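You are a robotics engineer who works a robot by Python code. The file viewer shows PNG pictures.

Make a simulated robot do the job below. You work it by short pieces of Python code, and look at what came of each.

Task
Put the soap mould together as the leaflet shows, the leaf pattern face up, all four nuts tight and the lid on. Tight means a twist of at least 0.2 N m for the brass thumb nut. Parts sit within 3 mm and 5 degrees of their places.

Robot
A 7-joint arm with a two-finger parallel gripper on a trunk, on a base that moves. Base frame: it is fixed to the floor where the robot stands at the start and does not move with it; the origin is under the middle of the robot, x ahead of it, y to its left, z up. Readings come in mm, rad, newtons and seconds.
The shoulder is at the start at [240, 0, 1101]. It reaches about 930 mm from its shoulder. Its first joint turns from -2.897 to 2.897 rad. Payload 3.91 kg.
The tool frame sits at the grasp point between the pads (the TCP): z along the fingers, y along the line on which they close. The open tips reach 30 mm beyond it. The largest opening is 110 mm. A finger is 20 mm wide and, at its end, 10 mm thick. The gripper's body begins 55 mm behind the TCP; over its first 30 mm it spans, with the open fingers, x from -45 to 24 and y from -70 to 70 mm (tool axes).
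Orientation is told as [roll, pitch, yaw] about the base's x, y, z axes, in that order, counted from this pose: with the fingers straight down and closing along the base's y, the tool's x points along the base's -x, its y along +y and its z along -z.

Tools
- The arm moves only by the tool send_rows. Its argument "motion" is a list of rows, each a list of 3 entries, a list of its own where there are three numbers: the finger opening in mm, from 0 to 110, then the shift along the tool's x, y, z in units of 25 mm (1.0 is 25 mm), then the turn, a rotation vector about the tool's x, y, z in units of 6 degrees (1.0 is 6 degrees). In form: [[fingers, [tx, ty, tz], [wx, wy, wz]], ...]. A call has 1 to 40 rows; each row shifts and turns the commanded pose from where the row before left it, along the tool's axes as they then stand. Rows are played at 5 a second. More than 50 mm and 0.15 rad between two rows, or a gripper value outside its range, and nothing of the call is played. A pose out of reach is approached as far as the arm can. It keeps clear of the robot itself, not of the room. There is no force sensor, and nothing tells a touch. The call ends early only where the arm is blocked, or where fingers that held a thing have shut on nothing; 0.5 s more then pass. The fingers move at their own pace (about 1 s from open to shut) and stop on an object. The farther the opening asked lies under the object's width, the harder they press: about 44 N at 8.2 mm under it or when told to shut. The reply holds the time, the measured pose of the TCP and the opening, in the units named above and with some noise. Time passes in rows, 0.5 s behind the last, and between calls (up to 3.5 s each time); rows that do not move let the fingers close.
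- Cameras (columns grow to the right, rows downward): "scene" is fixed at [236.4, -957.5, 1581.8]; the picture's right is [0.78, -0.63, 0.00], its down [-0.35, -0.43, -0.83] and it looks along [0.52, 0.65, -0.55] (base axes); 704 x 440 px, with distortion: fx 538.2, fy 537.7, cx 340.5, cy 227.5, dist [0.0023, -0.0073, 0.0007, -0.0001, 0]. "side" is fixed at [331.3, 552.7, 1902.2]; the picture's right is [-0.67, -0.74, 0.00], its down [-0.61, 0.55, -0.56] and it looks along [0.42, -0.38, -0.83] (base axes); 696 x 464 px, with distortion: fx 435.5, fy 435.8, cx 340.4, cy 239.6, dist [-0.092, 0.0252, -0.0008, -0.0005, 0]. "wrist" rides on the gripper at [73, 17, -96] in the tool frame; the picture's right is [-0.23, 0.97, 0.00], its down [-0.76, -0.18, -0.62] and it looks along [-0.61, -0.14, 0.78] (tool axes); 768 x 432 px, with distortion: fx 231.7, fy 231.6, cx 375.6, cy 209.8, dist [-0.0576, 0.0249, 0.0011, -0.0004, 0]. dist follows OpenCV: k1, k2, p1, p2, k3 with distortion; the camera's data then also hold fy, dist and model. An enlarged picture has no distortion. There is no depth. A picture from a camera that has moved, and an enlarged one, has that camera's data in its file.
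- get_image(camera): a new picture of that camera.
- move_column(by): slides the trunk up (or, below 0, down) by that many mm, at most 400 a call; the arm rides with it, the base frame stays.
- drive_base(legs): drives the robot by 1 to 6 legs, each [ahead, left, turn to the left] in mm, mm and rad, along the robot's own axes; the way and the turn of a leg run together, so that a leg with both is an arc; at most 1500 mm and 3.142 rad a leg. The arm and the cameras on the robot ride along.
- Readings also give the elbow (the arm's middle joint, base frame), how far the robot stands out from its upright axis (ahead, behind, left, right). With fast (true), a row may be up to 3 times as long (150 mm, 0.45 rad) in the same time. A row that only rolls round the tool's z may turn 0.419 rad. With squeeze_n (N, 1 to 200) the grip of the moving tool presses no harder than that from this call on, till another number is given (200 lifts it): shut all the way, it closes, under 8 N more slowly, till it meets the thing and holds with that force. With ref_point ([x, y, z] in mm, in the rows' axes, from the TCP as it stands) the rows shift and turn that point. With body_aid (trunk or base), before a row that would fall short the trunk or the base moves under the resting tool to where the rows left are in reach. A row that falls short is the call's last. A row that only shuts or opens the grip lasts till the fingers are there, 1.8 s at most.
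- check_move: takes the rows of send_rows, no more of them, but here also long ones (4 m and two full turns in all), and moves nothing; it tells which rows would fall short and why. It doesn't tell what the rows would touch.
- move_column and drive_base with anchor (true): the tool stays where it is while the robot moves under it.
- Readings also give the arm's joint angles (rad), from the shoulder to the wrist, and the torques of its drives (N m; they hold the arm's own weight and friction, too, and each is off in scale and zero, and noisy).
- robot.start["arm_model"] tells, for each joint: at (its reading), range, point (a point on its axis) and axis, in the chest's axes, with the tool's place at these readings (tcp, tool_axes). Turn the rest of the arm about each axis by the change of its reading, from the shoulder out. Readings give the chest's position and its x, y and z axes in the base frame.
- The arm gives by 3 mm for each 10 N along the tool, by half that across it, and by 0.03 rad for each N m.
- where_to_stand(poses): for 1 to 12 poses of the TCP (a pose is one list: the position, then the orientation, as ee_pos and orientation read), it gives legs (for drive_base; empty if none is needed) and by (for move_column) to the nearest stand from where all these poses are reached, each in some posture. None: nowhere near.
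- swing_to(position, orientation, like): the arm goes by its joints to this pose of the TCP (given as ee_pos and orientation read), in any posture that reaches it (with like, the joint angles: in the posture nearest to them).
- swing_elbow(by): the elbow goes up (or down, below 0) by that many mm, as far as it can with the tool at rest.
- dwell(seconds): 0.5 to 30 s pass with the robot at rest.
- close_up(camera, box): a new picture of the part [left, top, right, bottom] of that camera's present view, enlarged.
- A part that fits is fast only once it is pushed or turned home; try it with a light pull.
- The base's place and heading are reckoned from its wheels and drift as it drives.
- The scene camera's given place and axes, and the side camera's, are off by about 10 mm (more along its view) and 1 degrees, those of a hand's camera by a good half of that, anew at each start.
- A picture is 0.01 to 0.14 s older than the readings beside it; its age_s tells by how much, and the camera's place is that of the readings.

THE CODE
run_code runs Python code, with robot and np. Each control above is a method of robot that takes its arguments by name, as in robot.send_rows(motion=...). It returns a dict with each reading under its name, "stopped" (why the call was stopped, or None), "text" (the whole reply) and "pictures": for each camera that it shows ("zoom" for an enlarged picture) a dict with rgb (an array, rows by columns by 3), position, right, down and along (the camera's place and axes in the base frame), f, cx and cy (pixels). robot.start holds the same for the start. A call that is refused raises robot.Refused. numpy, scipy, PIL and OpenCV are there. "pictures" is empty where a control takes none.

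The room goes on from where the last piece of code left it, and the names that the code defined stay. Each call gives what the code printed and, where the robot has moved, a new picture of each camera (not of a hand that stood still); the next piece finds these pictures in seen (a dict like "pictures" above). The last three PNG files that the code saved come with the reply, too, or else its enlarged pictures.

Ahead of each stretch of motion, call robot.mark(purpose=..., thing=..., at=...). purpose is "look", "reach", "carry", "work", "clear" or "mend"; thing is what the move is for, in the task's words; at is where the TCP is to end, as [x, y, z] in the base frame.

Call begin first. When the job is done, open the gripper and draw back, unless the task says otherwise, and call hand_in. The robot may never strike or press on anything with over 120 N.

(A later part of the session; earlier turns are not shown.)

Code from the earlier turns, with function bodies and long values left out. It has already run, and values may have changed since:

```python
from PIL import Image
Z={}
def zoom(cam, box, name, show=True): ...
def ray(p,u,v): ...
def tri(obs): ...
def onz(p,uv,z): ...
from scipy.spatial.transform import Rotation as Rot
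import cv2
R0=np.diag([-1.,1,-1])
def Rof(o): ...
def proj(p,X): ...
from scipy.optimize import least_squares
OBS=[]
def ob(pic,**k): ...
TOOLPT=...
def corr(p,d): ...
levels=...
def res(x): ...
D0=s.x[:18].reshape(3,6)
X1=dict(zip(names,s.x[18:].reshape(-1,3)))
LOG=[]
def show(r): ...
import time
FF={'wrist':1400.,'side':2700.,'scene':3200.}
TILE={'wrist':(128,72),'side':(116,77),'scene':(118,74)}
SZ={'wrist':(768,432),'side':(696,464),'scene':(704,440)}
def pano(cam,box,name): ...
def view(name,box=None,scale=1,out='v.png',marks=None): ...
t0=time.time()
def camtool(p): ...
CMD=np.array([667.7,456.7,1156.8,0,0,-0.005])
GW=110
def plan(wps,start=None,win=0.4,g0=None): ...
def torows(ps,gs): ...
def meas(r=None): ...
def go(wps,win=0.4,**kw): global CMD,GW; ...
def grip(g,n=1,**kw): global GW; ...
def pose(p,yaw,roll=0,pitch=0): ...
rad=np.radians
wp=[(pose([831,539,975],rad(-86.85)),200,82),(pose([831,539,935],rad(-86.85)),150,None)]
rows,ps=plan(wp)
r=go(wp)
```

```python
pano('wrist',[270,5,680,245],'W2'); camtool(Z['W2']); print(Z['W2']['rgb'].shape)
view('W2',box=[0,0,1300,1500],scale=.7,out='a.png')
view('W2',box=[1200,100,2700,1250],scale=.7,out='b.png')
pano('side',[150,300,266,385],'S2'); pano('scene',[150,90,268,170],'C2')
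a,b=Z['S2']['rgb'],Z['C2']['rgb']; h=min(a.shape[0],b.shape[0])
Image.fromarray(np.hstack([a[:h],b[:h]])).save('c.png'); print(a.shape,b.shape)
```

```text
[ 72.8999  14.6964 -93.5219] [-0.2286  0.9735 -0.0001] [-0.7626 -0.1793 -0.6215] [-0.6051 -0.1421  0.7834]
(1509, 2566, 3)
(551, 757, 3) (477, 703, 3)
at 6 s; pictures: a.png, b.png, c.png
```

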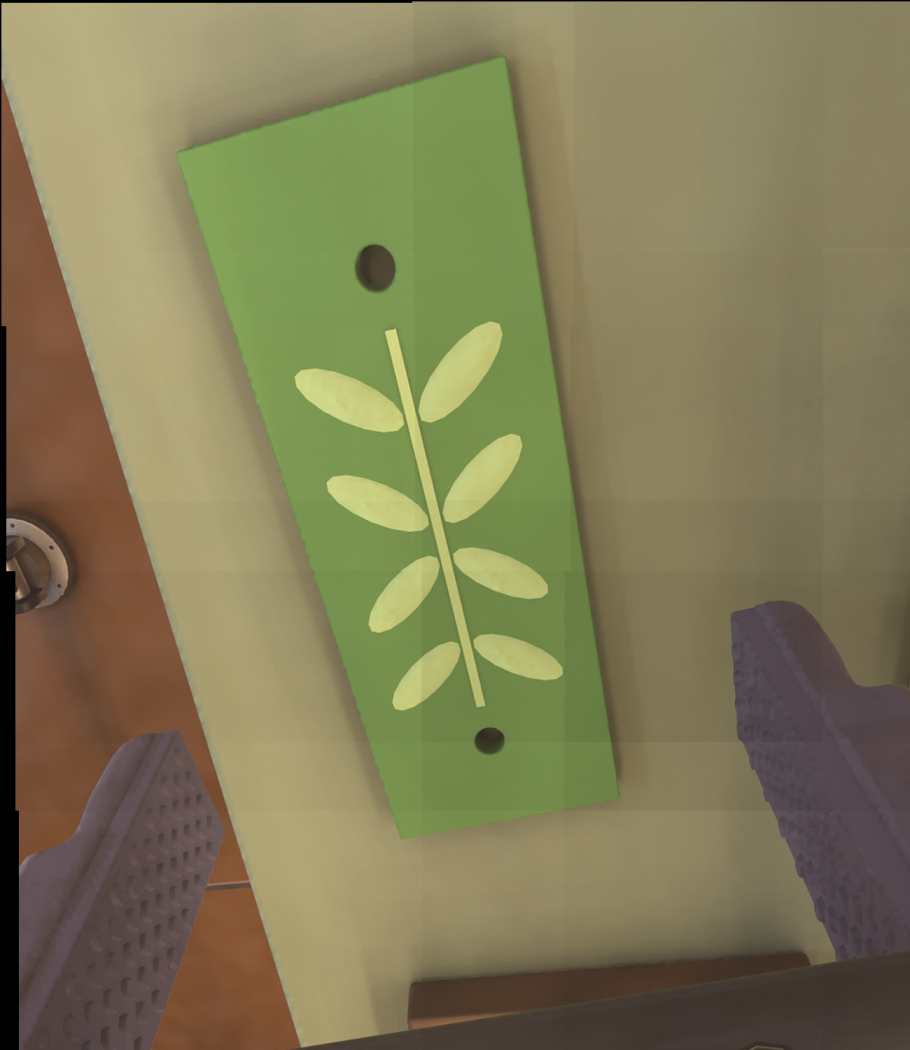

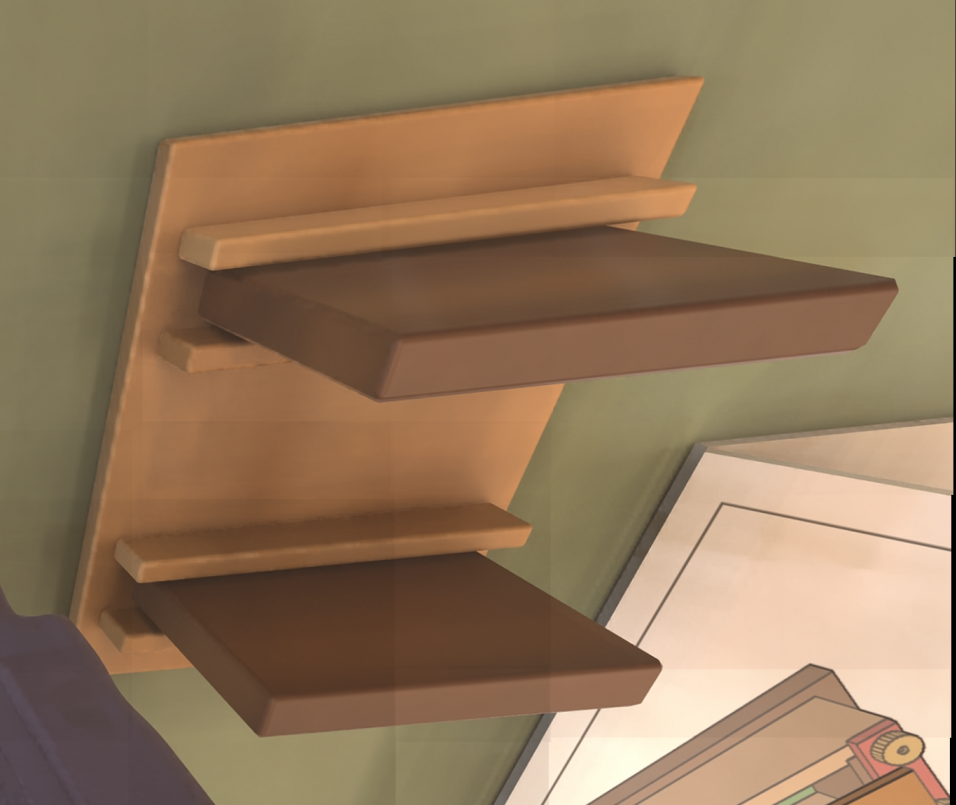

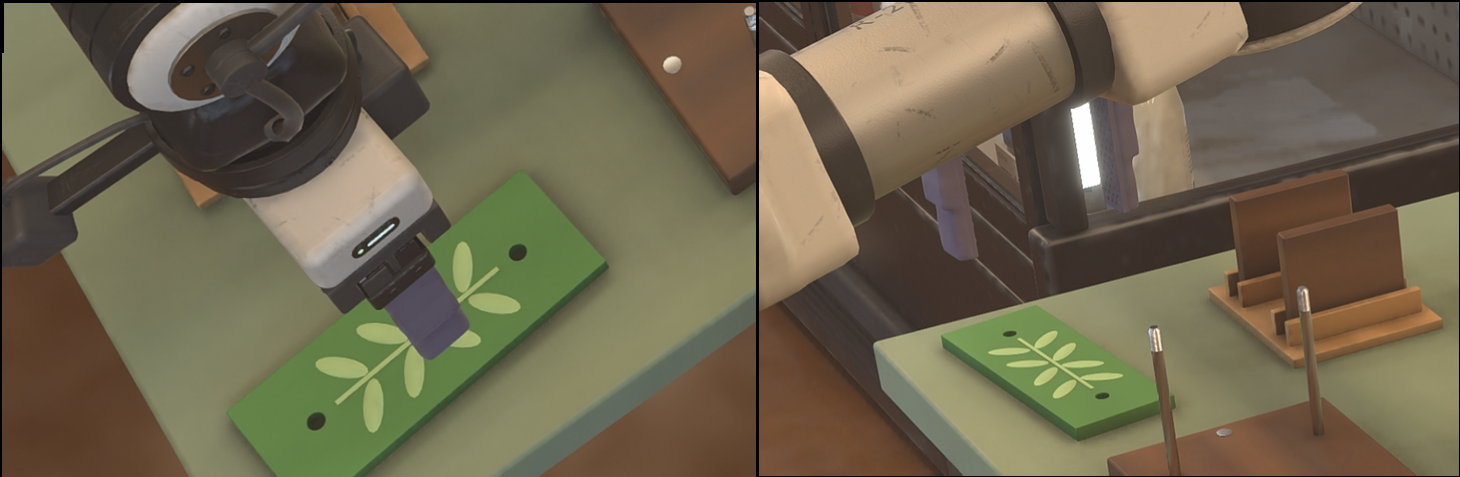

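```python
def obs_s(pic,scale,off=(0,0),**k):
    for n,uv in k.items():
        OBS[:]=[o for o in OBS if not(o[0]==pic and o[1]==n)]
        OBS.append((pic,n,(np.array(uv,float)+.5)/scale-.5+np.array(off)))
obs_s('W1',.6,c2=(738,190),c1=(772,360),c4=(283,262),Bb=(678.5,233),Bt=(664.5,314.5),Ab=(707.5,343),At=(699,430.5),Db=(359,282),Dt=(297,364),p1=(616,307),s1=(739.5,286),m2=(894.5,212.5),m1=(1074,166),mc=(842,178),md=(864,264),l3=(39,348),l4=(265,301),l2=(135,450))
obs_s('W2',.7,m1=(375.5,268),m2=(489.5,740.5),mb=(176,153),ma=(505,57),mc=(401,839),md=(619,797),fLa=(178,730),fLb=(225,829),fRa=(731,613),fRb=(738,737))
obs_s('W2',.7,(1200,100),e1b=(379,403),e1a=(866,348),e2b=(259,737),e2a=(641,704))
obs_s('S2',1,m1=(316,421),m2=(518,252),ma=(228,412),md=(524,169),mc=(608,262))
def blob(pic,uv,rr,dark=True):
    im=Z[pic]['rgb'].astype(float).sum(2); u,v=uv
    for it in range(3):
        u0,v0=int(round(u)),int(round(v)); k=int(rr*1.6)+2
        c=im[v0-k:v0+k+1,u0-k:u0+k+1]; yy,xx=np.mgrid[-k:k+1,-k:k+1]; d=np.hypot(xx,yy)
        if not dark: c=-c
        bg=np.median(c[(d>k-2)&(d<=k)]); fg=np.percentile(c[d<=max(1.5,rr*.55)],80)
        w=np.clip(((bg-c)/(bg-fg)-.25)/.5,0,1)*(d<=k)
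        u,v=u0+(w*xx).sum()/w.sum(),v0+(w*yy).sum()/w.sum()
    return np.array([u,v])
HOLES={'m1','m2','w1a','w1b','w2a','w2b','s1a','s1b','s2a','s2b','n1','n2','n3','n4'}
for i,(p,n,uv) in enumerate(OBS):
    if n in HOLES:
        rr=3.6*Z[p]['f']/((X1[n]-Z[p]['position'])@Z[p]['along']); b=blob(p,uv,rr)
        if np.linalg.norm(b-uv)<2: OBS[i]=(p,n,b)
        else: print('skip',p,n,b-uv)
# nominal hand-eye
HR=np.c_[[-0.2278,0.9737,0],[-0.7625,-0.178,-0.622],[-0.6056,-0.1421,0.783]]; U,_,V=np.linalg.svd(HR); HR=U@V; HP=np.array([73.2,17.,-95.6])
def Rcam(p):
    U,_,V=np.linalg.svd(np.c_[p['right'],p['down'],p['along']]); return U@V
STN={}   # station -> dict(P,R,stand,w)
PICST={}
def addstation(name,r,wp,stand,pics):
    R1=Rof(r['orientation']); P1=np.array(r['ee_pos'],float)
    R2=Rcam(wp)@HR.T; P2=wp['position']-R2@HP
    Rm=Rot.from_matrix([R1,R2]).mean().as_matrix()
    STN[name]=dict(P=(P1+P2)/2,R=Rm,stand=stand,w=r['gripper_width'],q=np.array(r['joint angles']))
    for p in pics: PICST[p]=name
    print(name,'readings differ',P2-P1,Rot.from_matrix(R2@R1.T).as_rotvec()*1000)
addstation('0',robot.start,Z['fl'],0,['fl','fr','w0_base','g_scene','g_side'])
addstation('1',Z['W1']['r'],Z['W1'],1,['W1']); addstation('2',Z['W2']['r'],Z['W2'],1,['W2','S2','C2'])
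levels[2].append('md')
SIG={n:.5 for n in HOLES}; SIG.update({n:2.5 for n in ['c1','c2','c3','c4','l1','l2','l3','l4','kn','e1a','e1b','e2a','e2b']})
PAR={'scene':D0[0].copy(),'side':D0[1].copy(),'wrist':D0[2].copy(),'fing':np.zeros(2)}
for n in X1: PAR['X'+n]=X1[n].copy()
PAR['Xmd']=np.array([862,467,829.])
HELD={}  # name -> initial tool coords, for points riding with the tool
EXTRA=[]
def rv(v): return cv2.Rodrigues(np.asarray(v,float))[0]
def toolpose(s,par=None):
    par=par or PAR; S=STN[s]; d=par.get('T'+s,np.zeros(6)); Pp=S['P']+d[:3]; Rr=rv(d[3:])@S['R']
    o=par.get('O%d'%S['stand'])
    if o is not None:
        Rz=rv([0,0,o[2]]); c=np.array([850,270,0.]); Pp=Rz@(Pp-c)+c+[o[0],o[1],0]; Rr=Rz@Rr
    return Pp,Rr
def handeye(par=None):
    d=(par or PAR)['wrist']; return HP+HR@d[:3],HR@rv(d[3:])
RN={'scene':Rcam(Z['base_scene']),'side':Rcam(Z['base_side'])}
def cam(pic,par=None,tool=False):
    par=par or PAR; p=Z[pic]; q={k:p[k] for k in ('f','cx','cy')}
    if p['cam']=='wrist':
        hp,hr=handeye(par); Pp,Rr=(np.zeros(3),np.eye(3)) if tool else toolpose(PICST[pic],par); pos=Pp+Rr@hp; Rm=Rr@hr
    else:
        d=par[p['cam']]; Rm=RN[p['cam']]; pos=p['position']+Rm@d[:3]; Rm=Rm@rv(d[3:])
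    q['position']=pos; q['right'],q['down'],q['along']=Rm.T; return q
def resid(par,det=False):
    out=[]; cs={p:cam(p,par) for p in {o[0] for o in OBS}}; tp={s:toolpose(s,par) for s in STN}; D=[]
    for p,n,uv in OBS:
        if n in TOOLPT:
            s=PICST[p]; t=np.array(TOOLPT[n],float); t[1]+=np.sign(t[1])*(STN[s]['w']/2-54.9+par['fing'][0]); t[0]+=np.sign(t[0])*par['fing'][1]
            X=tp[s][0]+tp[s][1]@t; sg=2.5
        elif n in HELD: s=PICST[p]; X=tp[s][0]+tp[s][1]@par['H'+n]; sg=SIG.get(n,.7)
        else: X=par['X'+n]; sg=SIG.get(n,1.0)
        c=cs[p]; d=X-c['position']; zc=d@c['along']
        e=np.array([c['cx']+c['f']*(d@c['right'])/zc-uv[0],c['cy']+c['f']*(d@c['down'])/zc-uv[1]])
        if n not in TOOLPT: sg=sg*np.hypot(1,0.2*c['f']/zc)
        out+=[e/sg]; D.append((p,n,e,sg))
    if det: return D
    for L in levels:
        z=np.array([par['X'+n][2] for n in L]); out.append((z-z.mean())/0.2)
    for a in 'ABCD': out.append((par['X'+a+'t']-par['X'+a+'b'])[:2]/0.1)
    for k in ('scene','side'): out.append(par[k]/[10,10,15,.017,.017,.017])
    out.append(par['wrist']/[5,5,8,.01,.01,.01]); out.append(par['fing']/.5)
    for s in STN: out.append(par['T'+s]/[.7,.7,.7,.0015,.0015,.0015])
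    for k in par:
        if k[0]=='O': out.append(par[k]/[8,8,.01])
    for f in EXTRA: out.append(np.atleast_1d(f(par)))
    return np.concatenate(out)
def solve(keys=None,thr=2.5):
    for s in STN:
        PAR.setdefault('T'+s,np.zeros(6))
        if STN[s]['stand']!=1: PAR.setdefault('O%d'%STN[s]['stand'],np.zeros(3))
    for n in HELD: PAR.setdefault('H'+n,np.array(HELD[n],float))
    keys=keys or list(PAR); sz=np.cumsum([0]+[len(PAR[k]) for k in keys])
    un=lambda x:{**PAR,**{k:x[a:b] for k,a,b in zip(keys,sz[:-1],sz[1:])}}
    x=np.concatenate([PAR[k] for k in keys]).astype(float)
    for it in range(4):
        r0=resid(un(x)); J=np.zeros((len(r0),len(x)))
        for i in range(len(x)):
            y=x.copy(); y[i]+=1e-6; J[:,i]=(resid(un(y))-r0)/1e-6
        w=np.ones(len(r0)) if it==0 else 1/np.sqrt(np.maximum(1,np.abs(r0)/2))
        dx=np.linalg.lstsq(J*w[:,None],-r0*w,rcond=None)[0]; x+=dx
    PAR.update(un(x)); r0=resid(PAR); sd=np.sqrt(np.diag(np.linalg.pinv(J.T@J,rcond=1e-15)))
    global SD; SD={k:sd[a:b] for k,a,b in zip(keys,sz[:-1],sz[1:])}
    print('chi2',round(r0@r0,1),'n',len(r0),'p',len(x))
    for p,n,e,sg in resid(PAR,True):
        if np.abs(e).max()/sg>thr: print('  big',p,n,e)
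t0=time.time(); solve(); print(time.time()-t0)
def XX(n): return PAR['X'+n]
print('handeye',handeye()[0],PAR['wrist']*[1,1,1,57.3,57.3,57.3],SD['wrist']*[1,1,1,57.3,57.3,57.3],PAR['fing'],PAR['O0']*[1,1,1000])
for s in STN: print(s,PAR['T'+s]*[1,1,1,1e3,1e3,1e3])
for n in ['m1','m2','ma','mb','mc','md','p1','p2','At','Bt','Ct','Dt','Ab','w1a','w1b']: print(n,XX(n),SD['X'+n])
```

```text
skip base_scene w1a [1.6  3.04]
skip W1 m1 [ 4.72 -0.2 ]
0 readings differ [-1.39  0.32 -0.3 ] [ 0.56  1.07 -0.14]
1 readings differ [-0.83 -0.08 -1.88] [-2.02 -1.53  1.11]
2 readings differ [-2.31 -0.37 -2.12] [ 0.56 -0.51 -0.93]
chi2 78.5 n 351 p 167
0.8893389701843262
handeye [  70.29   17.76 -102.55] [ 1.4   6.41 -3.78 -0.01  0.25 -0.42] [0.37 0.36 0.92 0.12 0.12 0.09] [ 0.42 -0.31] [-2.51 -0.   -2.35]
0 [-0.02 -0.   -0.   -0.37 -0.21 -0.06]
1 [-0.36  0.29 -0.46  0.22  1.    0.27]
2 [ 0.42 -0.29  0.45 -0.64 -0.38  0.11]
m1 [824.2  591.53 827.6 ] [0.67 0.71 1.18]
m2 [829.91 492.18 827.62] [0.65 0.68 1.16]
ma [851.42 616.25 827.52] [0.73 0.77 1.19]
mb [794.32 613.09 827.55] [0.71 0.75 1.18]
mc [802.45 466.82 827.51] [0.65 0.71 1.17]
md [859.79 470.27 827.45] [0.72 0.74 1.18]
p1 [847.57 321.99 842.01] [0.87 0.97 1.33]
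p2 [841.58 222.05 842.6 ] [1.04 1.3  1.37]
At [888.81 366.79 917.21] [0.83 0.86 1.06]
Bt [811.14 371.44 917.2 ] [0.71 0.79 1.05]
Ct [877.54 173.69 917.2 ] [1.07 1.38 1.06]
Dt [799.57 178.22 917.16] [0.93 1.29 1.05]
Ab [888.8  366.8  837.06] [0.83 0.86 1.27]
w1a [997.35 328.24 879.11] [1.08 1.08 1.3 ]
w1b [972.53 136.37 879.19] [1.24 1.52 1.3 ]
at 6 s; pictures: none, as the robot has not moved
```

```python
r=go([(pose([827.1,541.8,851.2],rad(-86.7)),130,None)])
```

```text
t 7.1 pos [826.4, 542.2, 851.8] ori [-0.001, -0.004, -1.513] w 82.0 stopped None
  q [0.009, 1.672, -1.784, 1.616, -1.477, 1.36, -0.045] tau [2.15, 17.84, 6.96, -0.42, -0.11, 0.0, 0.03] elbow [797.6, 188.6, 1132.8] base [196.0, 163.6, -0.007] chest [337.2, 161.3, 1101.4]
  rows 6 meas-cmd [-0.7  0.4  0.6] [-1.  -4.   0.2] mrad
at 7 s; pictures: scene, wrist, side
```

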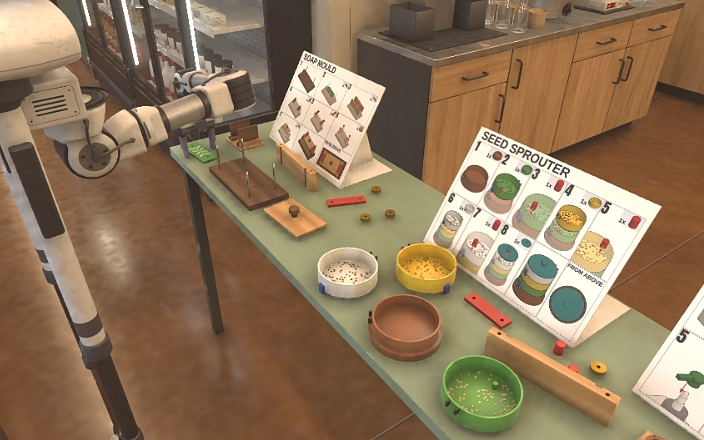

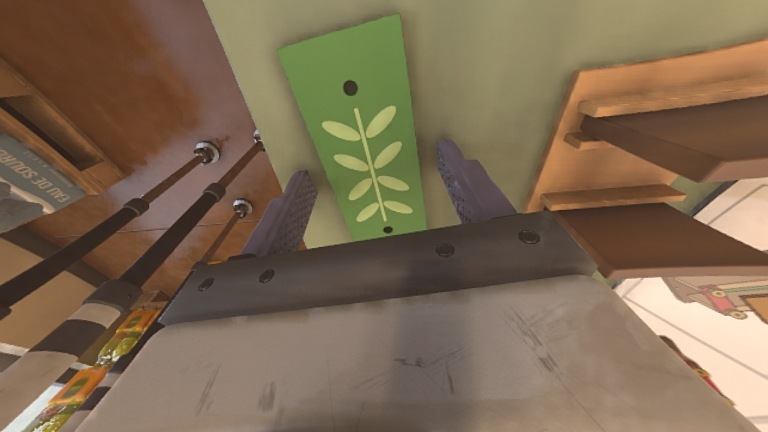

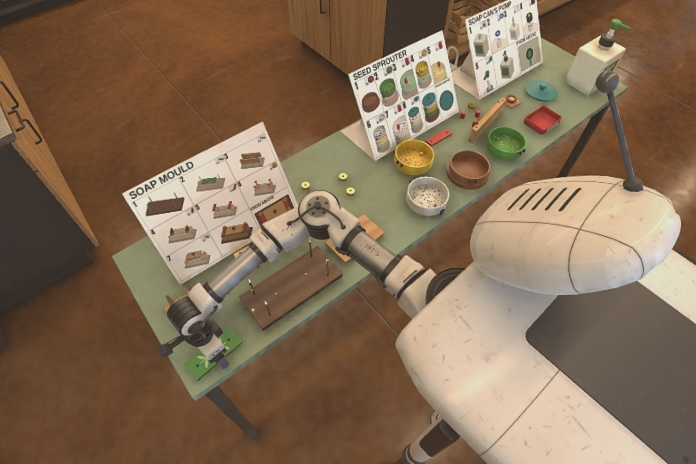

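```python
pano('wrist',[260,0,500,255],'W3'); addstation('3',LOG[-1],Z['W3'],1,['W3'])
c=cam('W3'); mk=proj(c,np.array([XX(n) for n in ['m1','m2','ma','mb','mc','md']])); print(mk)
view('W3',scale=.6,out='a.png',marks=mk)
```

```text
3 readings differ [-0.   -0.02 -0.62] [ 0.36 -0.55  0.85]
[[ 587.61  582.3 ]
 [ 813.23 1446.06]
 [ 893.96  115.49]
 [ 127.59  336.04]
 [ 638.94 1599.92]
 [1058.6  1537.13]]
at 7 s; pictures: a.png
```

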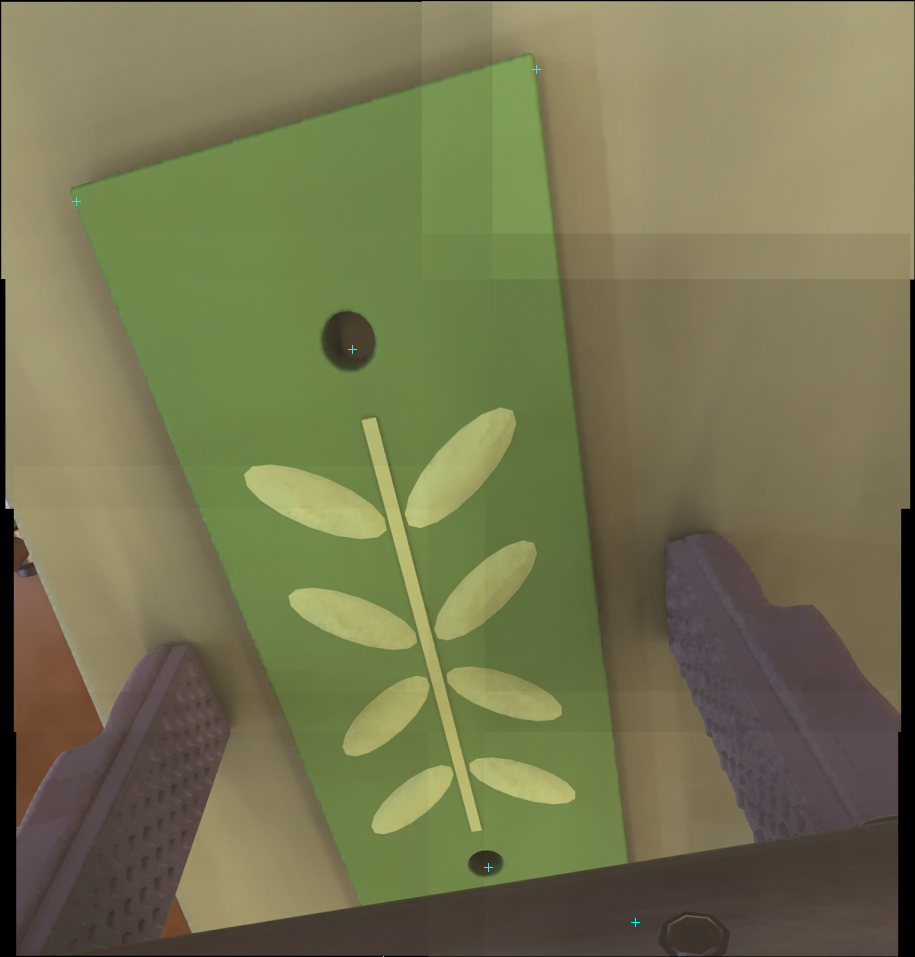

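```python
from scipy.ndimage import map_coordinates, gaussian_filter1d
def sample(pic,c,X):
    uv=proj(c,X.reshape(-1,3)); im=Z[pic]['rgb']
    return np.stack([map_coordinates(im[...,k],[uv[:,1],uv[:,0]],order=1,output=float) for k in range(3)],-1).reshape(X.shape[:-1]+(3,))
def circle(pic,X,r0,c=None,span=2.0,ang=(0,360),sign=1,ax=None):
    """circle in a level plane (or plane ax) through X; sign=+1 brighter outside, 0 any colour change"""
    c=c or cam(pic); X=np.array(X,float); ax=np.eye(3)[:2] if ax is None else ax
    for sp in (span,span*.6,.6):
        a=np.radians(np.linspace(*ang,72,endpoint=False)); rr=np.arange(r0-sp,r0+sp,.04); dirs=np.c_[np.cos(a),np.sin(a)]
        v=sample(pic,c,X+(dirs@ax)[:,None,:]*rr[None,:,None]); g=gaussian_filter1d(v,4,axis=1,order=1,mode='nearest')
        g=np.linalg.norm(g,axis=2) if sign==0 else sign*g.sum(2)
        q=dirs*rr[g.argmax(1)][:,None]
        s=least_squares(lambda p:np.linalg.norm(q-p[:2],axis=1)-p[2],[0,0,r0],loss='cauchy',f_scale=.1)
        X=X+s.x[:2]@ax; r0=s.x[2]
    return X,round(r0,2),round(float(np.median(np.abs(s.fun))),3),proj(c,X)[0]
obs_s('W3',.6,ma=(533,55),mb=(70,191),m1=(348.5,341),m2=(485.5,863))
OBS[:]=[o for o in OBS if not(o[0]=='W1' and o[1]=='m1')]
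for i,(p,n,uv) in enumerate(OBS):
    if n in HOLES:
        c=cam(p); X,rr,e,b=circle(p,onz(c,uv,XX(n)[2]),3.1 if n[0]=='n' else 3.7,c,span=1.2); print(p,n,rr,e,b-uv); OBS[i]=(p,n,b)
solve()
print('handeye',handeye()[0],PAR['wrist']*[1,1,1,57.3,57.3,57.3],PAR['fing'])
for s in STN: print(s,PAR['T'+s]*[1,1,1,1e3,1e3,1e3])
Pp,Rr=toolpose('3')
for n in ['m1','m2','p1','p2']: print(n,XX(n),Rr.T@(XX(n)-Pp))
```

```text
mat_side m1 3.65 0.045 [-0.  0.]
mat_side m2 3.64 0.061 [ 0.04 -0.02]
mat_scene m1 3.58 0.106 [-0.02 -0.13]
mat_scene m2 3.58 0.082 [ 0.09 -0.02]
base_side w1a 3.64 0.06 [-0.04 -0.04]
base_scene w1a 3.54 0.131 [ 0.16 -0.47]
base_scene w1b 3.56 0.115 [-0.04  0.02]
nuts_side w1b 3.6 0.075 [-0.02  0.03]
nuts_side s1a 3.78 0.076 [ 0.02 -0.03]
nuts_side s1b 3.81 0.079 [ 0.01 -0.  ]
nuts_side n1 3.29 0.083 [0.03 0.01]
nuts_side n2 3.2 0.083 [-0.04 -0.03]
nuts_side n3 3.13 0.08 [-0.02 -0.04]
nuts_scene s1a 3.71 0.096 [-0.03 -0.04]
nuts_scene s1b 3.66 0.085 [-0.08 -0.05]
nuts_scene n1 3.32 0.078 [0.02 0.03]
nuts_scene n2 3.28 0.079 [-0.08 -0.02]
nuts_scene n3 3.33 0.043 [-0.    0.02]
far_side w2a 3.65 0.044 [ 0.1  -0.03]
far_side w2b 3.66 0.085 [-0.05 -0.05]
far_side s2a 3.76 0.045 [-0.04 -0.02]
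far_side s2b 3.75 0.082 [-0.04 -0.03]
far_side n4 3.26 0.079 [-0.04  0.04]
far_scene w2a 3.66 0.077 [ 0.13 -0.16]
far_scene w2b 3.7 0.077 [-0.06  0.01]
far_scene s2a 3.76 0.074 [-0.06 -0.  ]
far_scene s2b 3.81 0.075 [-0.02 -0.04]
far_scene n4 3.28 0.052 [-0.11 -0.03]
W1 m2 3.67 0.039 [-0.03  0.11]
W2 m1 3.65 0.02 [0.22 0.48]
W2 m2 3.67 0.038 [0.13 0.42]
S2 m1 3.67 0.038 [-0.02 -0.07]
S2 m2 3.67 0.04 [-0.01 -0.08]
W3 m1 3.65 0.039 [-0.65  0.51]
W3 m2 3.67 0.039 [-0.31  0.06]
chi2 81.3 n 363 p 173
handeye [  70.29   17.65 -102.62] [ 1.29  6.47 -3.83  0.01  0.29 -0.43] [ 0.44 -0.31]
0 [-0.02  0.   -0.04 -0.42 -0.24 -0.05]
1 [-0.47  0.49 -0.36  0.33  1.06  0.71]
2 [ 0.28  0.14  0.32 -0.32 -0.28 -0.01]
3 [ 0.24 -0.63  0.08 -0.37 -0.03 -0.13]
m1 [824.08 591.96 827.64] [50.56  0.38 23.72]
m2 [829.83 492.69 827.58] [-48.87   0.36  24.2 ]
p1 [847.49 322.55 842.02] [-219.81    8.11   10.47]
p2 [841.54 222.65 842.64] [-319.19   -3.64   10.28]
at 7 s; pictures: none, as the robot has not moved
```

```python
r=grip(0,1,squeeze_n=40)
MC=(XX('At')+XX('Bt')+XX('Ct')+XX('Dt'))/4; d=XX('At')+XX('Bt')-XX('Ct')-XX('Dt'); MY=np.arctan2(d[1],d[0]); print(MC,np.degrees(MY))
assert 50<r['gripper_width']<60
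robot.mark(purpose='carry',thing='leaf pattern plate',at=[MC[0],MC[1],869])
r=go([(pose([828,538,925],rad(-86.7)),150,None),(pose([836,460,972],rad(-89)),200,None),(pose([MC[0],MC[1]+10,972],MY-np.pi),200,None),(pose([MC[0],MC[1],945],MY-np.pi),100,None)])
```

```text
t 8.5 pos [826.0, 542.3, 851.9] ori [-0.001, -0.004, -1.513] w 57.2 stopped None
  q [0.009, 1.672, -1.784, 1.616, -1.478, 1.358, -0.045] tau [0.99, 17.24, 7.06, -0.94, -0.17, 0.16, -0.04] elbow [797.6, 188.6, 1132.8] base [196.0, 163.6, -0.007] chest [337.2, 161.3, 1101.4]
  meas-cmd [-1.1  0.5  0.7] [-1.  -4.   0.2] mrad
[844.2  273.11 917.22] 86.6394344345707
t 11.5 pos [842.8, 273.0, 944.3] ori [0.002, -0.001, -1.623] w 57.2 stopped None
  q [0.777, 1.815, -1.581, 2.082, -1.365, 1.442, -0.23] tau [1.91, 13.59, 6.98, -1.22, -0.17, -0.08, -0.01] elbow [711.1, -61.2, 1188.4] base [196.0, 163.6, -0.007] chest [337.3, 161.3, 1101.4]
  rows 13 meas-cmd [-1.4  -0.11 -0.7 ] [ 2.   -1.    6.45] mrad
at 12 s; pictures: scene, wrist, side
```

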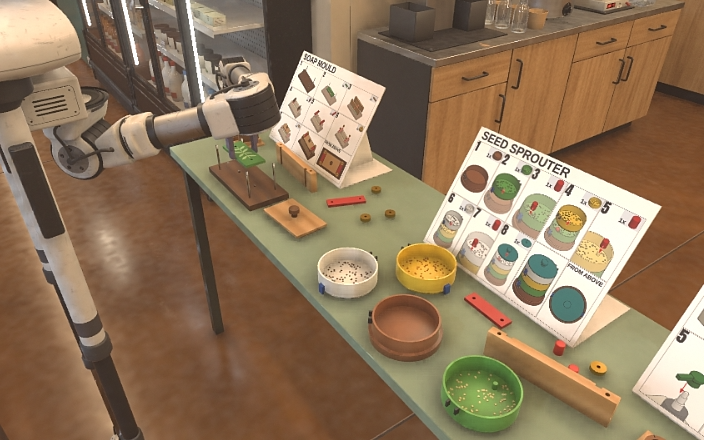

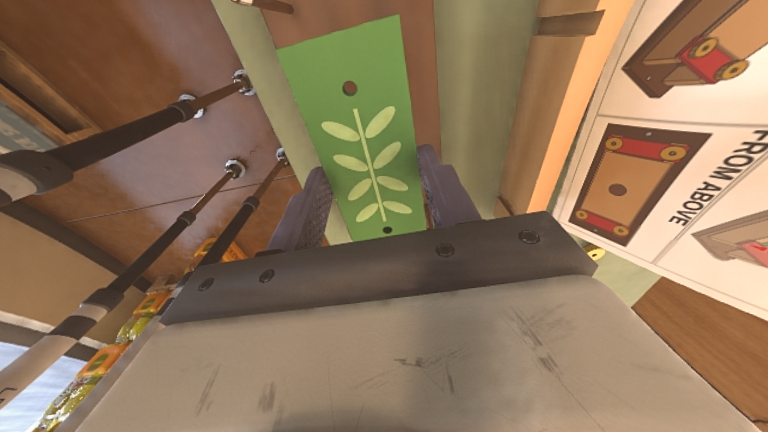

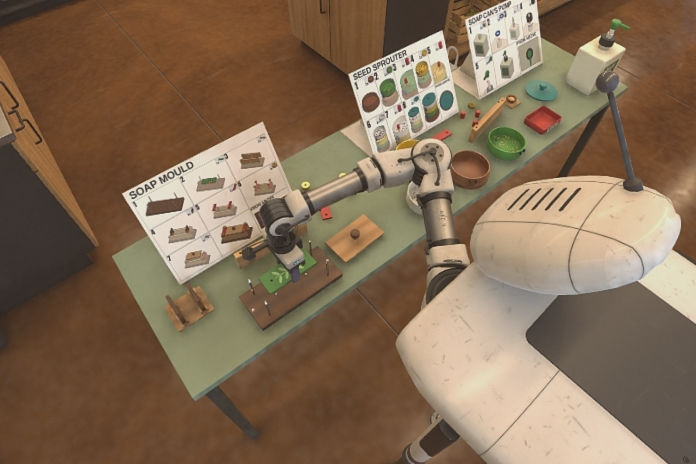

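```python
def station(n,stand,wbox=None,sbox=(228,228,344,320),cbox=(190,125,308,215)):
    pics=[]
    if wbox: pano('wrist',wbox,'W'+n); pics.append('W'+n)
    if sbox: pano('side',sbox,'S'+n); pics.append('S'+n)
    if cbox: pano('scene',cbox,'C'+n); pics.append('C'+n)
    addstation(n,LOG[-1],Z['W'+n] if wbox else robot.get_image(camera='wrist')['pictures']['wrist'],stand,pics)
    PAR['T'+n]=np.zeros(6)
station('4',1,[215,0,620,250])
HELD.update(hm1=[50.5,0.2,23.7],hm2=[-48.9,0.2,24.2])
Pp,Rr=toolpose('4'); pp=np.array([Pp+Rr@HELD[n] for n in ('hm1','hm2')]+[XX(n) for n in ['p1','p2','At','Bt','Ct','Dt','Ab','Bb','Cb','Db']])
view('W4',scale=.5,out='a.png',marks=proj(cam('W4'),pp)); view('S4',scale=1.6,out='b.png',marks=proj(cam('S4'),pp)); view('C4',scale=1.6,out='c.png',marks=proj(cam('C4'),pp))
```

```text
4 readings differ [-0.02  1.27 -0.77] [ 0.03 -0.44  0.64]
at 12 s; pictures: a.png, b.png, c.png
```

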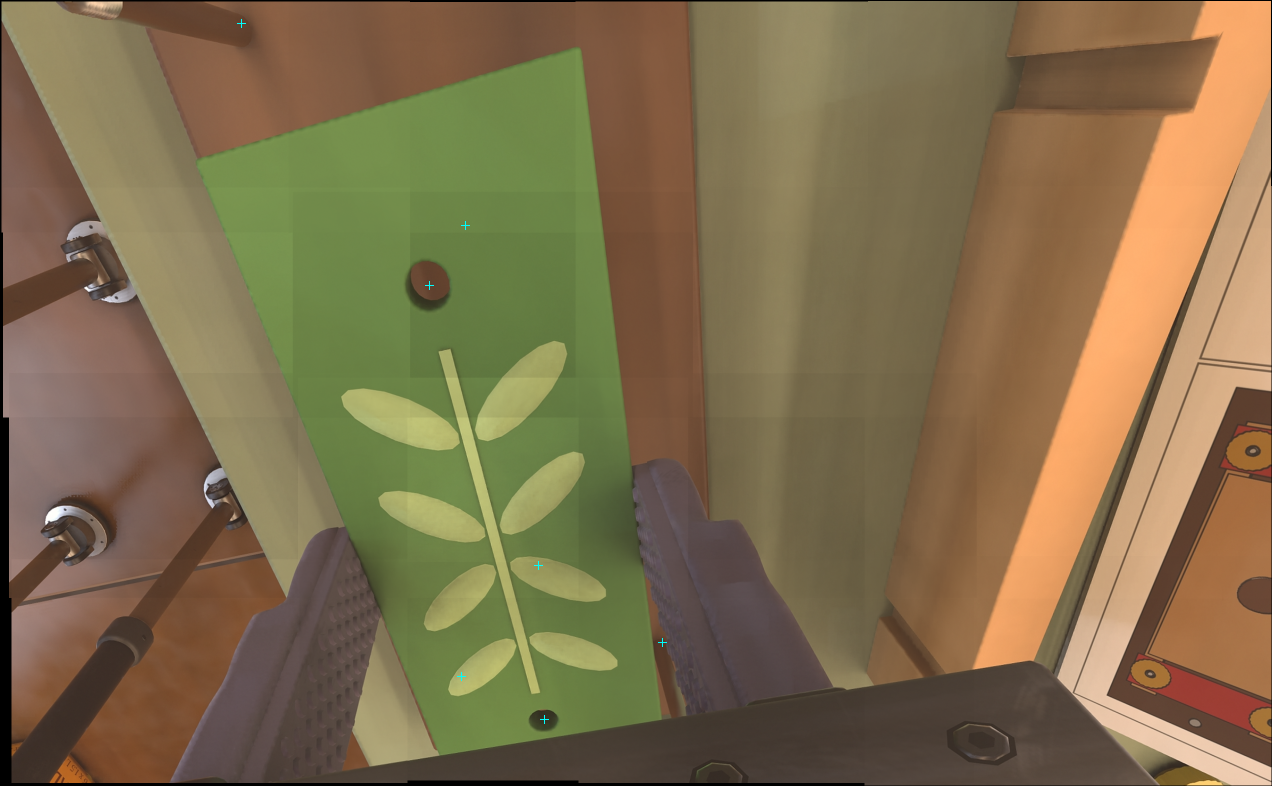

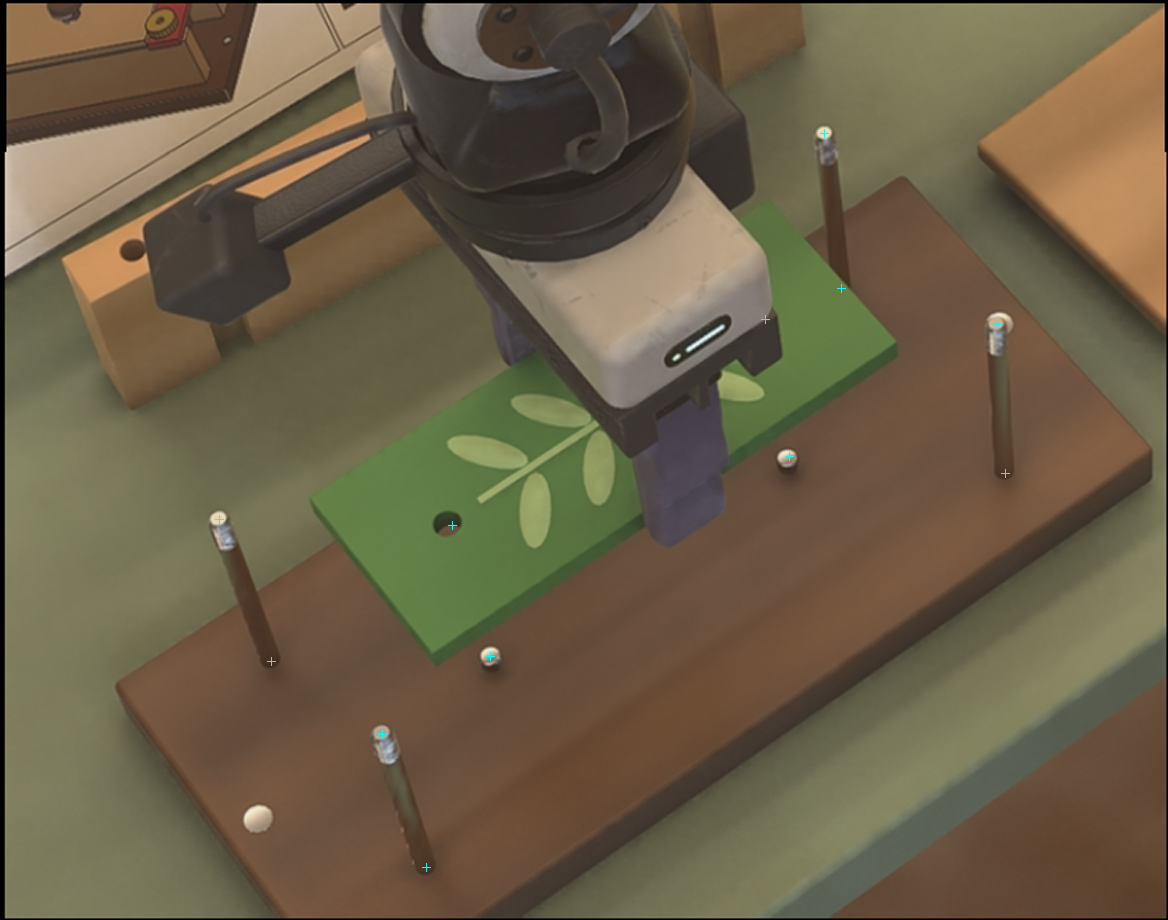

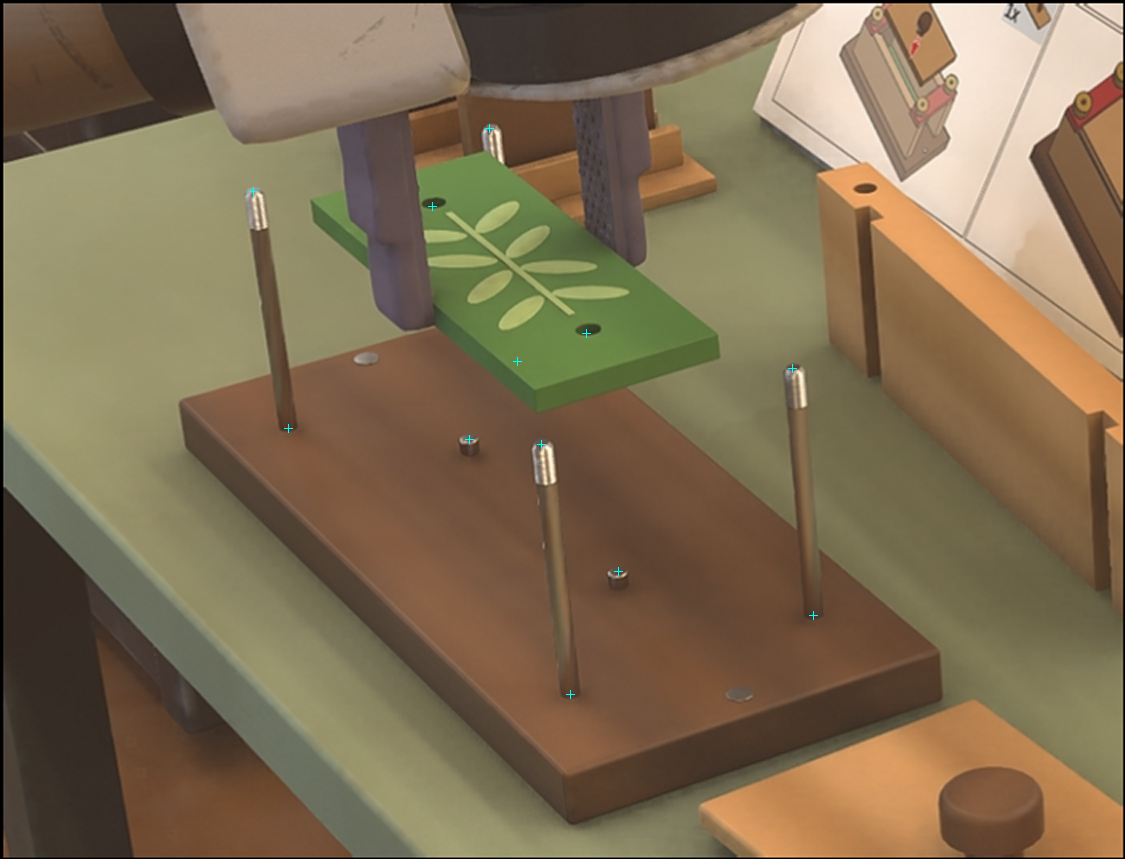

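```python
def addhole(p,n,X,r0=3.66,uv=None,**k):
    c=cam(p); X=X if uv is None else onz(c,uv,X[2])
    Xn,rr,e,b=circle(p,X,r0,c,span=k.pop('span',1.5),**k); print(p,n,'r',rr,'e',e,'shift',Xn-X)
    OBS[:]=[o for o in OBS if not(o[0]==p and o[1]==n)]; OBS.append((p,n,b)); SIG[n]=.5
addhole('W4','hm1',pp[0],span=.6);addhole('W4','hm2',pp[1])
addhole('S4','hm1',pp[0],uv=(447/1.6,523/1.6),span=.8);addhole('C4','hm1',pp[0],uv=(433/1.6,203/1.6));addhole('C4','hm2',pp[1],uv=(588/1.6,329/1.6))
obs_s('S4',1.6,At=(219,519),Bt=(381.5,733),Ct=(824,133),Dt=(996.5,324),p1=(490,655.5),p2=(787,457),s1=(258,818.5))
obs_s('C4',1.6,At=(490.5,127),Bt=(254,191),Ct=(794,367.5),Dt=(542,443.5),p1=(469,439),p2=(617.5,572.5),s1=(366,358.5),Bb=(287.5,428),Db=(570,694),Cb=(812,616))
obs_s('W4',.5,Bb=(233,28)); SIG['Bb']=1.5
def mould(par):
    A,B,C_,D_=[par['X'+n+'t'][:2] for n in 'ABCD']; c=(A+B+C_+D_)/4; u=(A+B-C_-D_); u/=np.linalg.norm(u); v=np.array([u[1],-u[0]])
    p1,p2=par['Xp1']-np.r_[c,0],par['Xp2']-np.r_[c,0]
    return np.r_[A-B-C_+D_,(A-B+C_-D_)@u,p1[:2]@v,p2[:2]@v,(p1+p2)[:2]@u,p1[2]-p2[2],
      (A-C_)@u-np.linalg.norm(par['Xw1a']-par['Xw1b']),(A-C_)@u-np.linalg.norm(par['Xw2a']-par['Xw2b']),(A-B)@v-np.linalg.norm(par['Xs1a']-par['Xs1b']),(A-B)@v-np.linalg.norm(par['Xs2a']-par['Xs2b']),
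      (p1-p2)[:2]@u-np.linalg.norm(par['Xm1']-par['Xm2']),np.linalg.norm(par['Hhm1']-par['Hhm2'])-np.linalg.norm(par['Xm1']-par['Xm2'])]/.05
def matz(par):
    Pp,Rr=toolpose('3',par); return np.array([(Rr.T@(par['Xm%d'%i]-Pp))[2]-par['Hhm%d'%i][2] for i in (1,2)]+[par['Hhm1'][1],par['Hhm2'][1]])/.3
EXTRA[:]=[mould,matz]
solve()
def report(s,held,tg):
    print('handeye',handeye()[0],PAR['wrist'][3:]*57.3,'T',PAR['T'+s]*[1,1,1,1e3,1e3,1e3])
    Pp,Rr=toolpose(s); print('tool',Pp,Rot.from_matrix(Rr@R0).as_euler('xyz')*1000,'cmd',CMD[:3],CMD[3:]*1000)
    H=np.array([Pp+Rr@PAR['H'+h] for h in held]); T=np.array([XX(t) for t in tg])
    for h,a,b in zip(held,H,T): print(h,PAR['H'+h],a,'target-held',b-a)
    a,b=H[0]-H[-1],T[0]-T[-1]; dy=np.arctan2(a[0]*b[1]-a[1]*b[0],a[:2]@b[:2]); print('shift',(T-H).mean(0),'dyaw mrad',dy*1000); return (T-H).mean(0),dy
sh,dy=report('4',['hm1','hm2'],['p1','p2'])
for s in STN: print(s,PAR['T'+s]*[1,1,1,1e3,1e3,1e3])
for n in ['At','Bt','Ct','Dt','Ab','p1','p2','w1a','w1b']: print(n,XX(n))
```

```text
W4 hm1 r 3.7 e 0.04 shift [-0.28 -0.02  0.  ]
W4 hm2 r 3.68 e 0.039 shift [-0.2  -0.15  0.  ]
S4 hm1 r 3.69 e 0.046 shift [0.11 0.09 0.  ]
C4 hm1 r 3.58 e 0.084 shift [0.29 0.51 0.  ]
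C4 hm2 r 3.63 e 0.087 shift [-0.03  0.17  0.  ]
chi2 99.2 n 432 p 185
  big W2 fRb [ 0.37 -6.49]
handeye [  70.82   17.6  -103.17] [-0.06  0.33 -0.33] T [ 0.74  0.3   0.04 -0.72 -0.99 -0.56]
tool [843.53 273.94 943.96] [    3.25    -1.64 -1623.25] cmd [844.2  273.11 945.  ] [    0.       0.   -1629.45]
hm1 [50.91  0.05 22.72] [846.32 324.73 921.15] target-held [  0.46  -2.06 -78.2 ]
hm2 [-48.58   0.02  23.36] [841.08 225.38 920.68] target-held [ -0.3   -2.03 -77.72]
shift [  0.08  -2.04 -77.96] dyaw mrad -7.579751425204278
0 [-0.02 -0.   -0.21 -0.31  0.2  -0.06]
1 [-0.74  0.46 -0.24 -0.22  1.62  0.72]
2 [-0.01  0.07  0.37 -0.41 -0.1  -0.2 ]
3 [ 0.06 -0.84  0.05 -0.61 -0.02 -0.18]
4 [ 0.74  0.3   0.04 -0.72 -0.99 -0.56]
At [888.47 367.28 917.82]
Bt [810.75 371.97 917.8 ]
Ct [876.8  174.06 917.79]
Dt [799.08 178.75 917.72]
Ab [888.44 367.3  837.77]
p1 [846.78 322.67 842.96]
p2 [840.78 223.36 842.96]
w1a [996.62 328.85 880.  ]
w1b [971.34 136.94 880.01]
at 12 s; pictures: none, as the robot has not moved
```

```python
r=go([(CMD+[0.0,-2.0,-66.5,-.001,0,-.006],110,None)])
```

```text
t 13.1 pos [843.1, 271.0, 877.3] ori [0.003, -0.001, -1.632] w 57.2 stopped None
  q [0.757, 1.738, -1.721, 2.091, -1.501, 1.358, -0.199] tau [1.97, 13.7, 6.73, -0.47, -0.2, -0.05, -0.04] elbow [716.2, -59.8, 1157.2] base [196.0, 163.6, -0.007] chest [337.2, 161.3, 1101.4]
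  rows 6 meas-cmd [-1.1  -0.11 -1.2 ] [ 4.   -1.    3.45] mrad
at 13 s; pictures: scene, wrist, side
```

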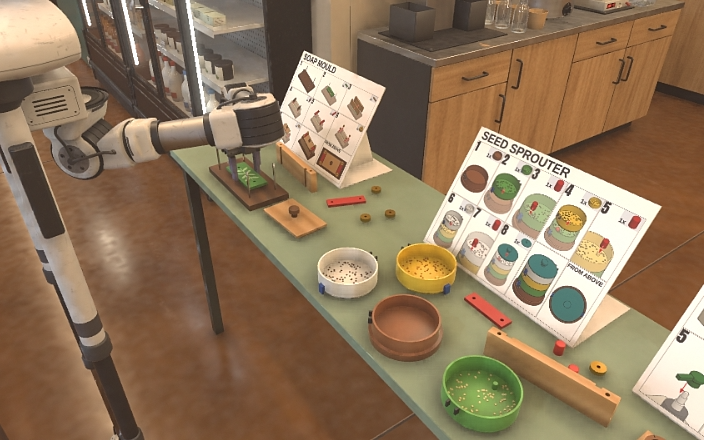

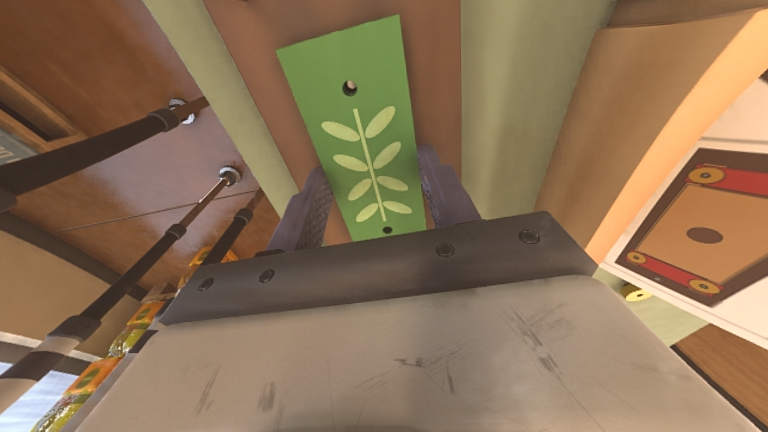

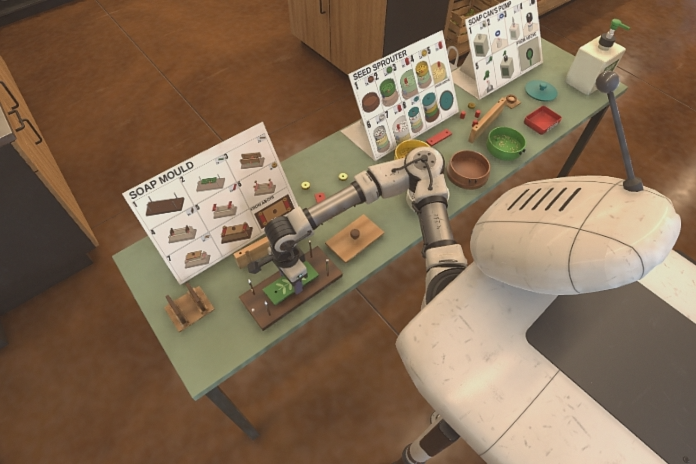

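```python
station('5',1,[300,60,428,245])
Pp,Rr=toolpose('5'); pp=np.array([Pp+Rr@PAR['H'+n] for n in ('hm1','hm2')]+[XX(n) for n in ['p1','p2','At','Bt','Ct','Dt']])
view('W5',scale=.7,out='a.png',marks=proj(cam('W5'),pp)); view('S5',scale=1.3,out='b.png',marks=proj(cam('S5'),pp)); view('C5',scale=1.3,out='c.png',marks=proj(cam('C5'),pp))
```

```text
5 readings differ [ 0.4  -0.77  0.21] [-0.33 -1.76 -0.07]
at 13 s; pictures: a.png, b.png, c.png
```

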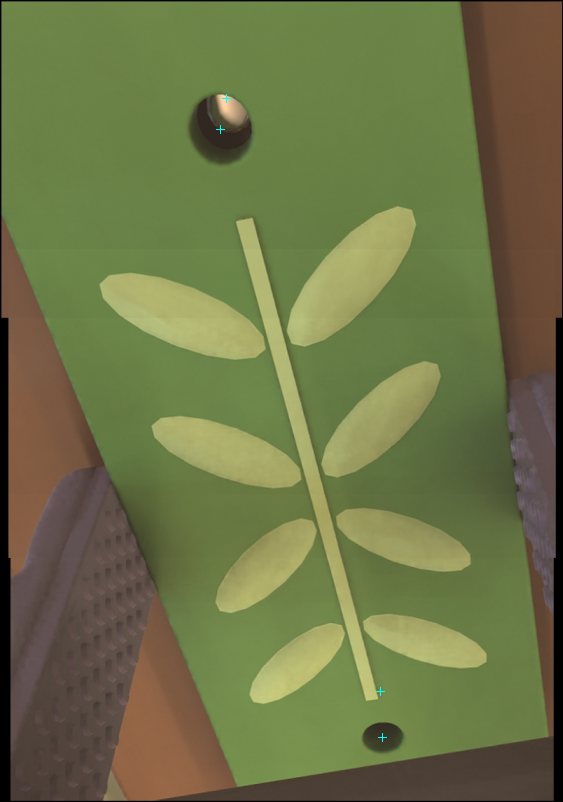

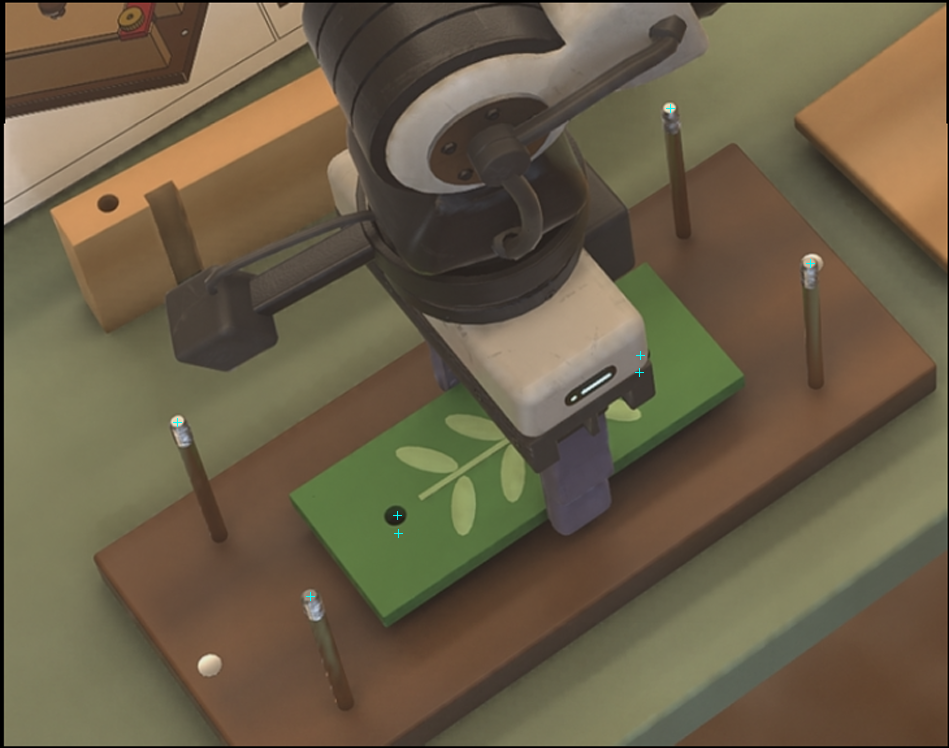

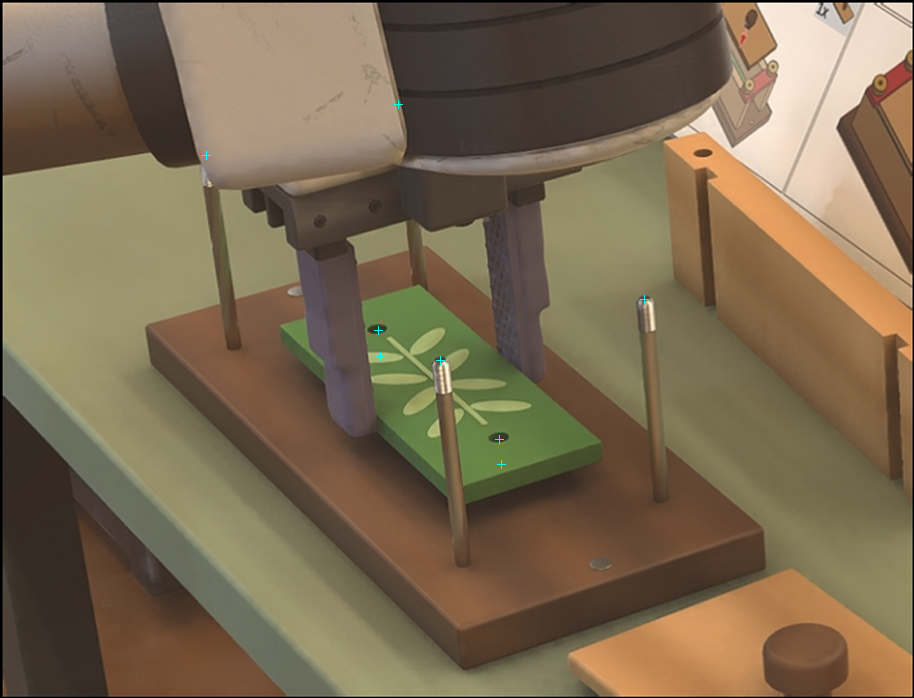

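```python
addhole('W5','hm1',pp[0],span=.6);addhole('W5','hm2',pp[1]);addhole('S5','hm1',pp[0]);addhole('C5','hm1',pp[0]);addhole('C5','hm2',pp[1])
solve(); sh,dy=report('5',['hm1','hm2'],['p1','p2'])
a=np.linspace(0,2*np.pi,16,endpoint=False); ring=lambda X,r:X+r*np.c_[np.cos(a),np.sin(a),0*a]
view('W5',box=[250,90,390,250],scale=4,out='a.png',marks=proj(cam('W5'),np.r_[ring(XX('p1')-[0,0,.7],3),[XX('p1')]]))
```

```text
W5 hm1 r 3.65 e 0.044 shift [-0.02 -0.06  0.  ]
W5 hm2 r 3.66 e 0.034 shift [-0.01  0.03  0.  ]
S5 hm1 r 3.67 e 0.038 shift [0.53 0.63 0.  ]
C5 hm1 r 3.61 e 0.086 shift [0.16 1.18 0.  ]
C5 hm2 r 3.59 e 0.081 shift [0.39 1.24 0.  ]
chi2 101.5 n 448 p 191
  big W2 fRb [ 0.41 -6.52]
handeye [  70.88   17.66 -103.28] [-0.06  0.32 -0.32] T [ 0.11  0.43  0.19  0.04 -0.01 -0.02]
tool [843.41 271.05 877.59] [    3.9     -1.07 -1632.05] cmd [844.2  271.11 878.5 ] [   -1.       0.   -1635.45]
hm1 [50.93  0.06 22.72] [846.67 321.85 854.82] target-held [  0.09   0.57 -12.02]
hm2 [-48.64   0.01  23.39] [840.53 222.46 854.25] target-held [  0.21   0.55 -11.46]
shift [  0.15   0.56 -11.74] dyaw mrad 1.2072944795851341
at 13 s; pictures: a.png
```

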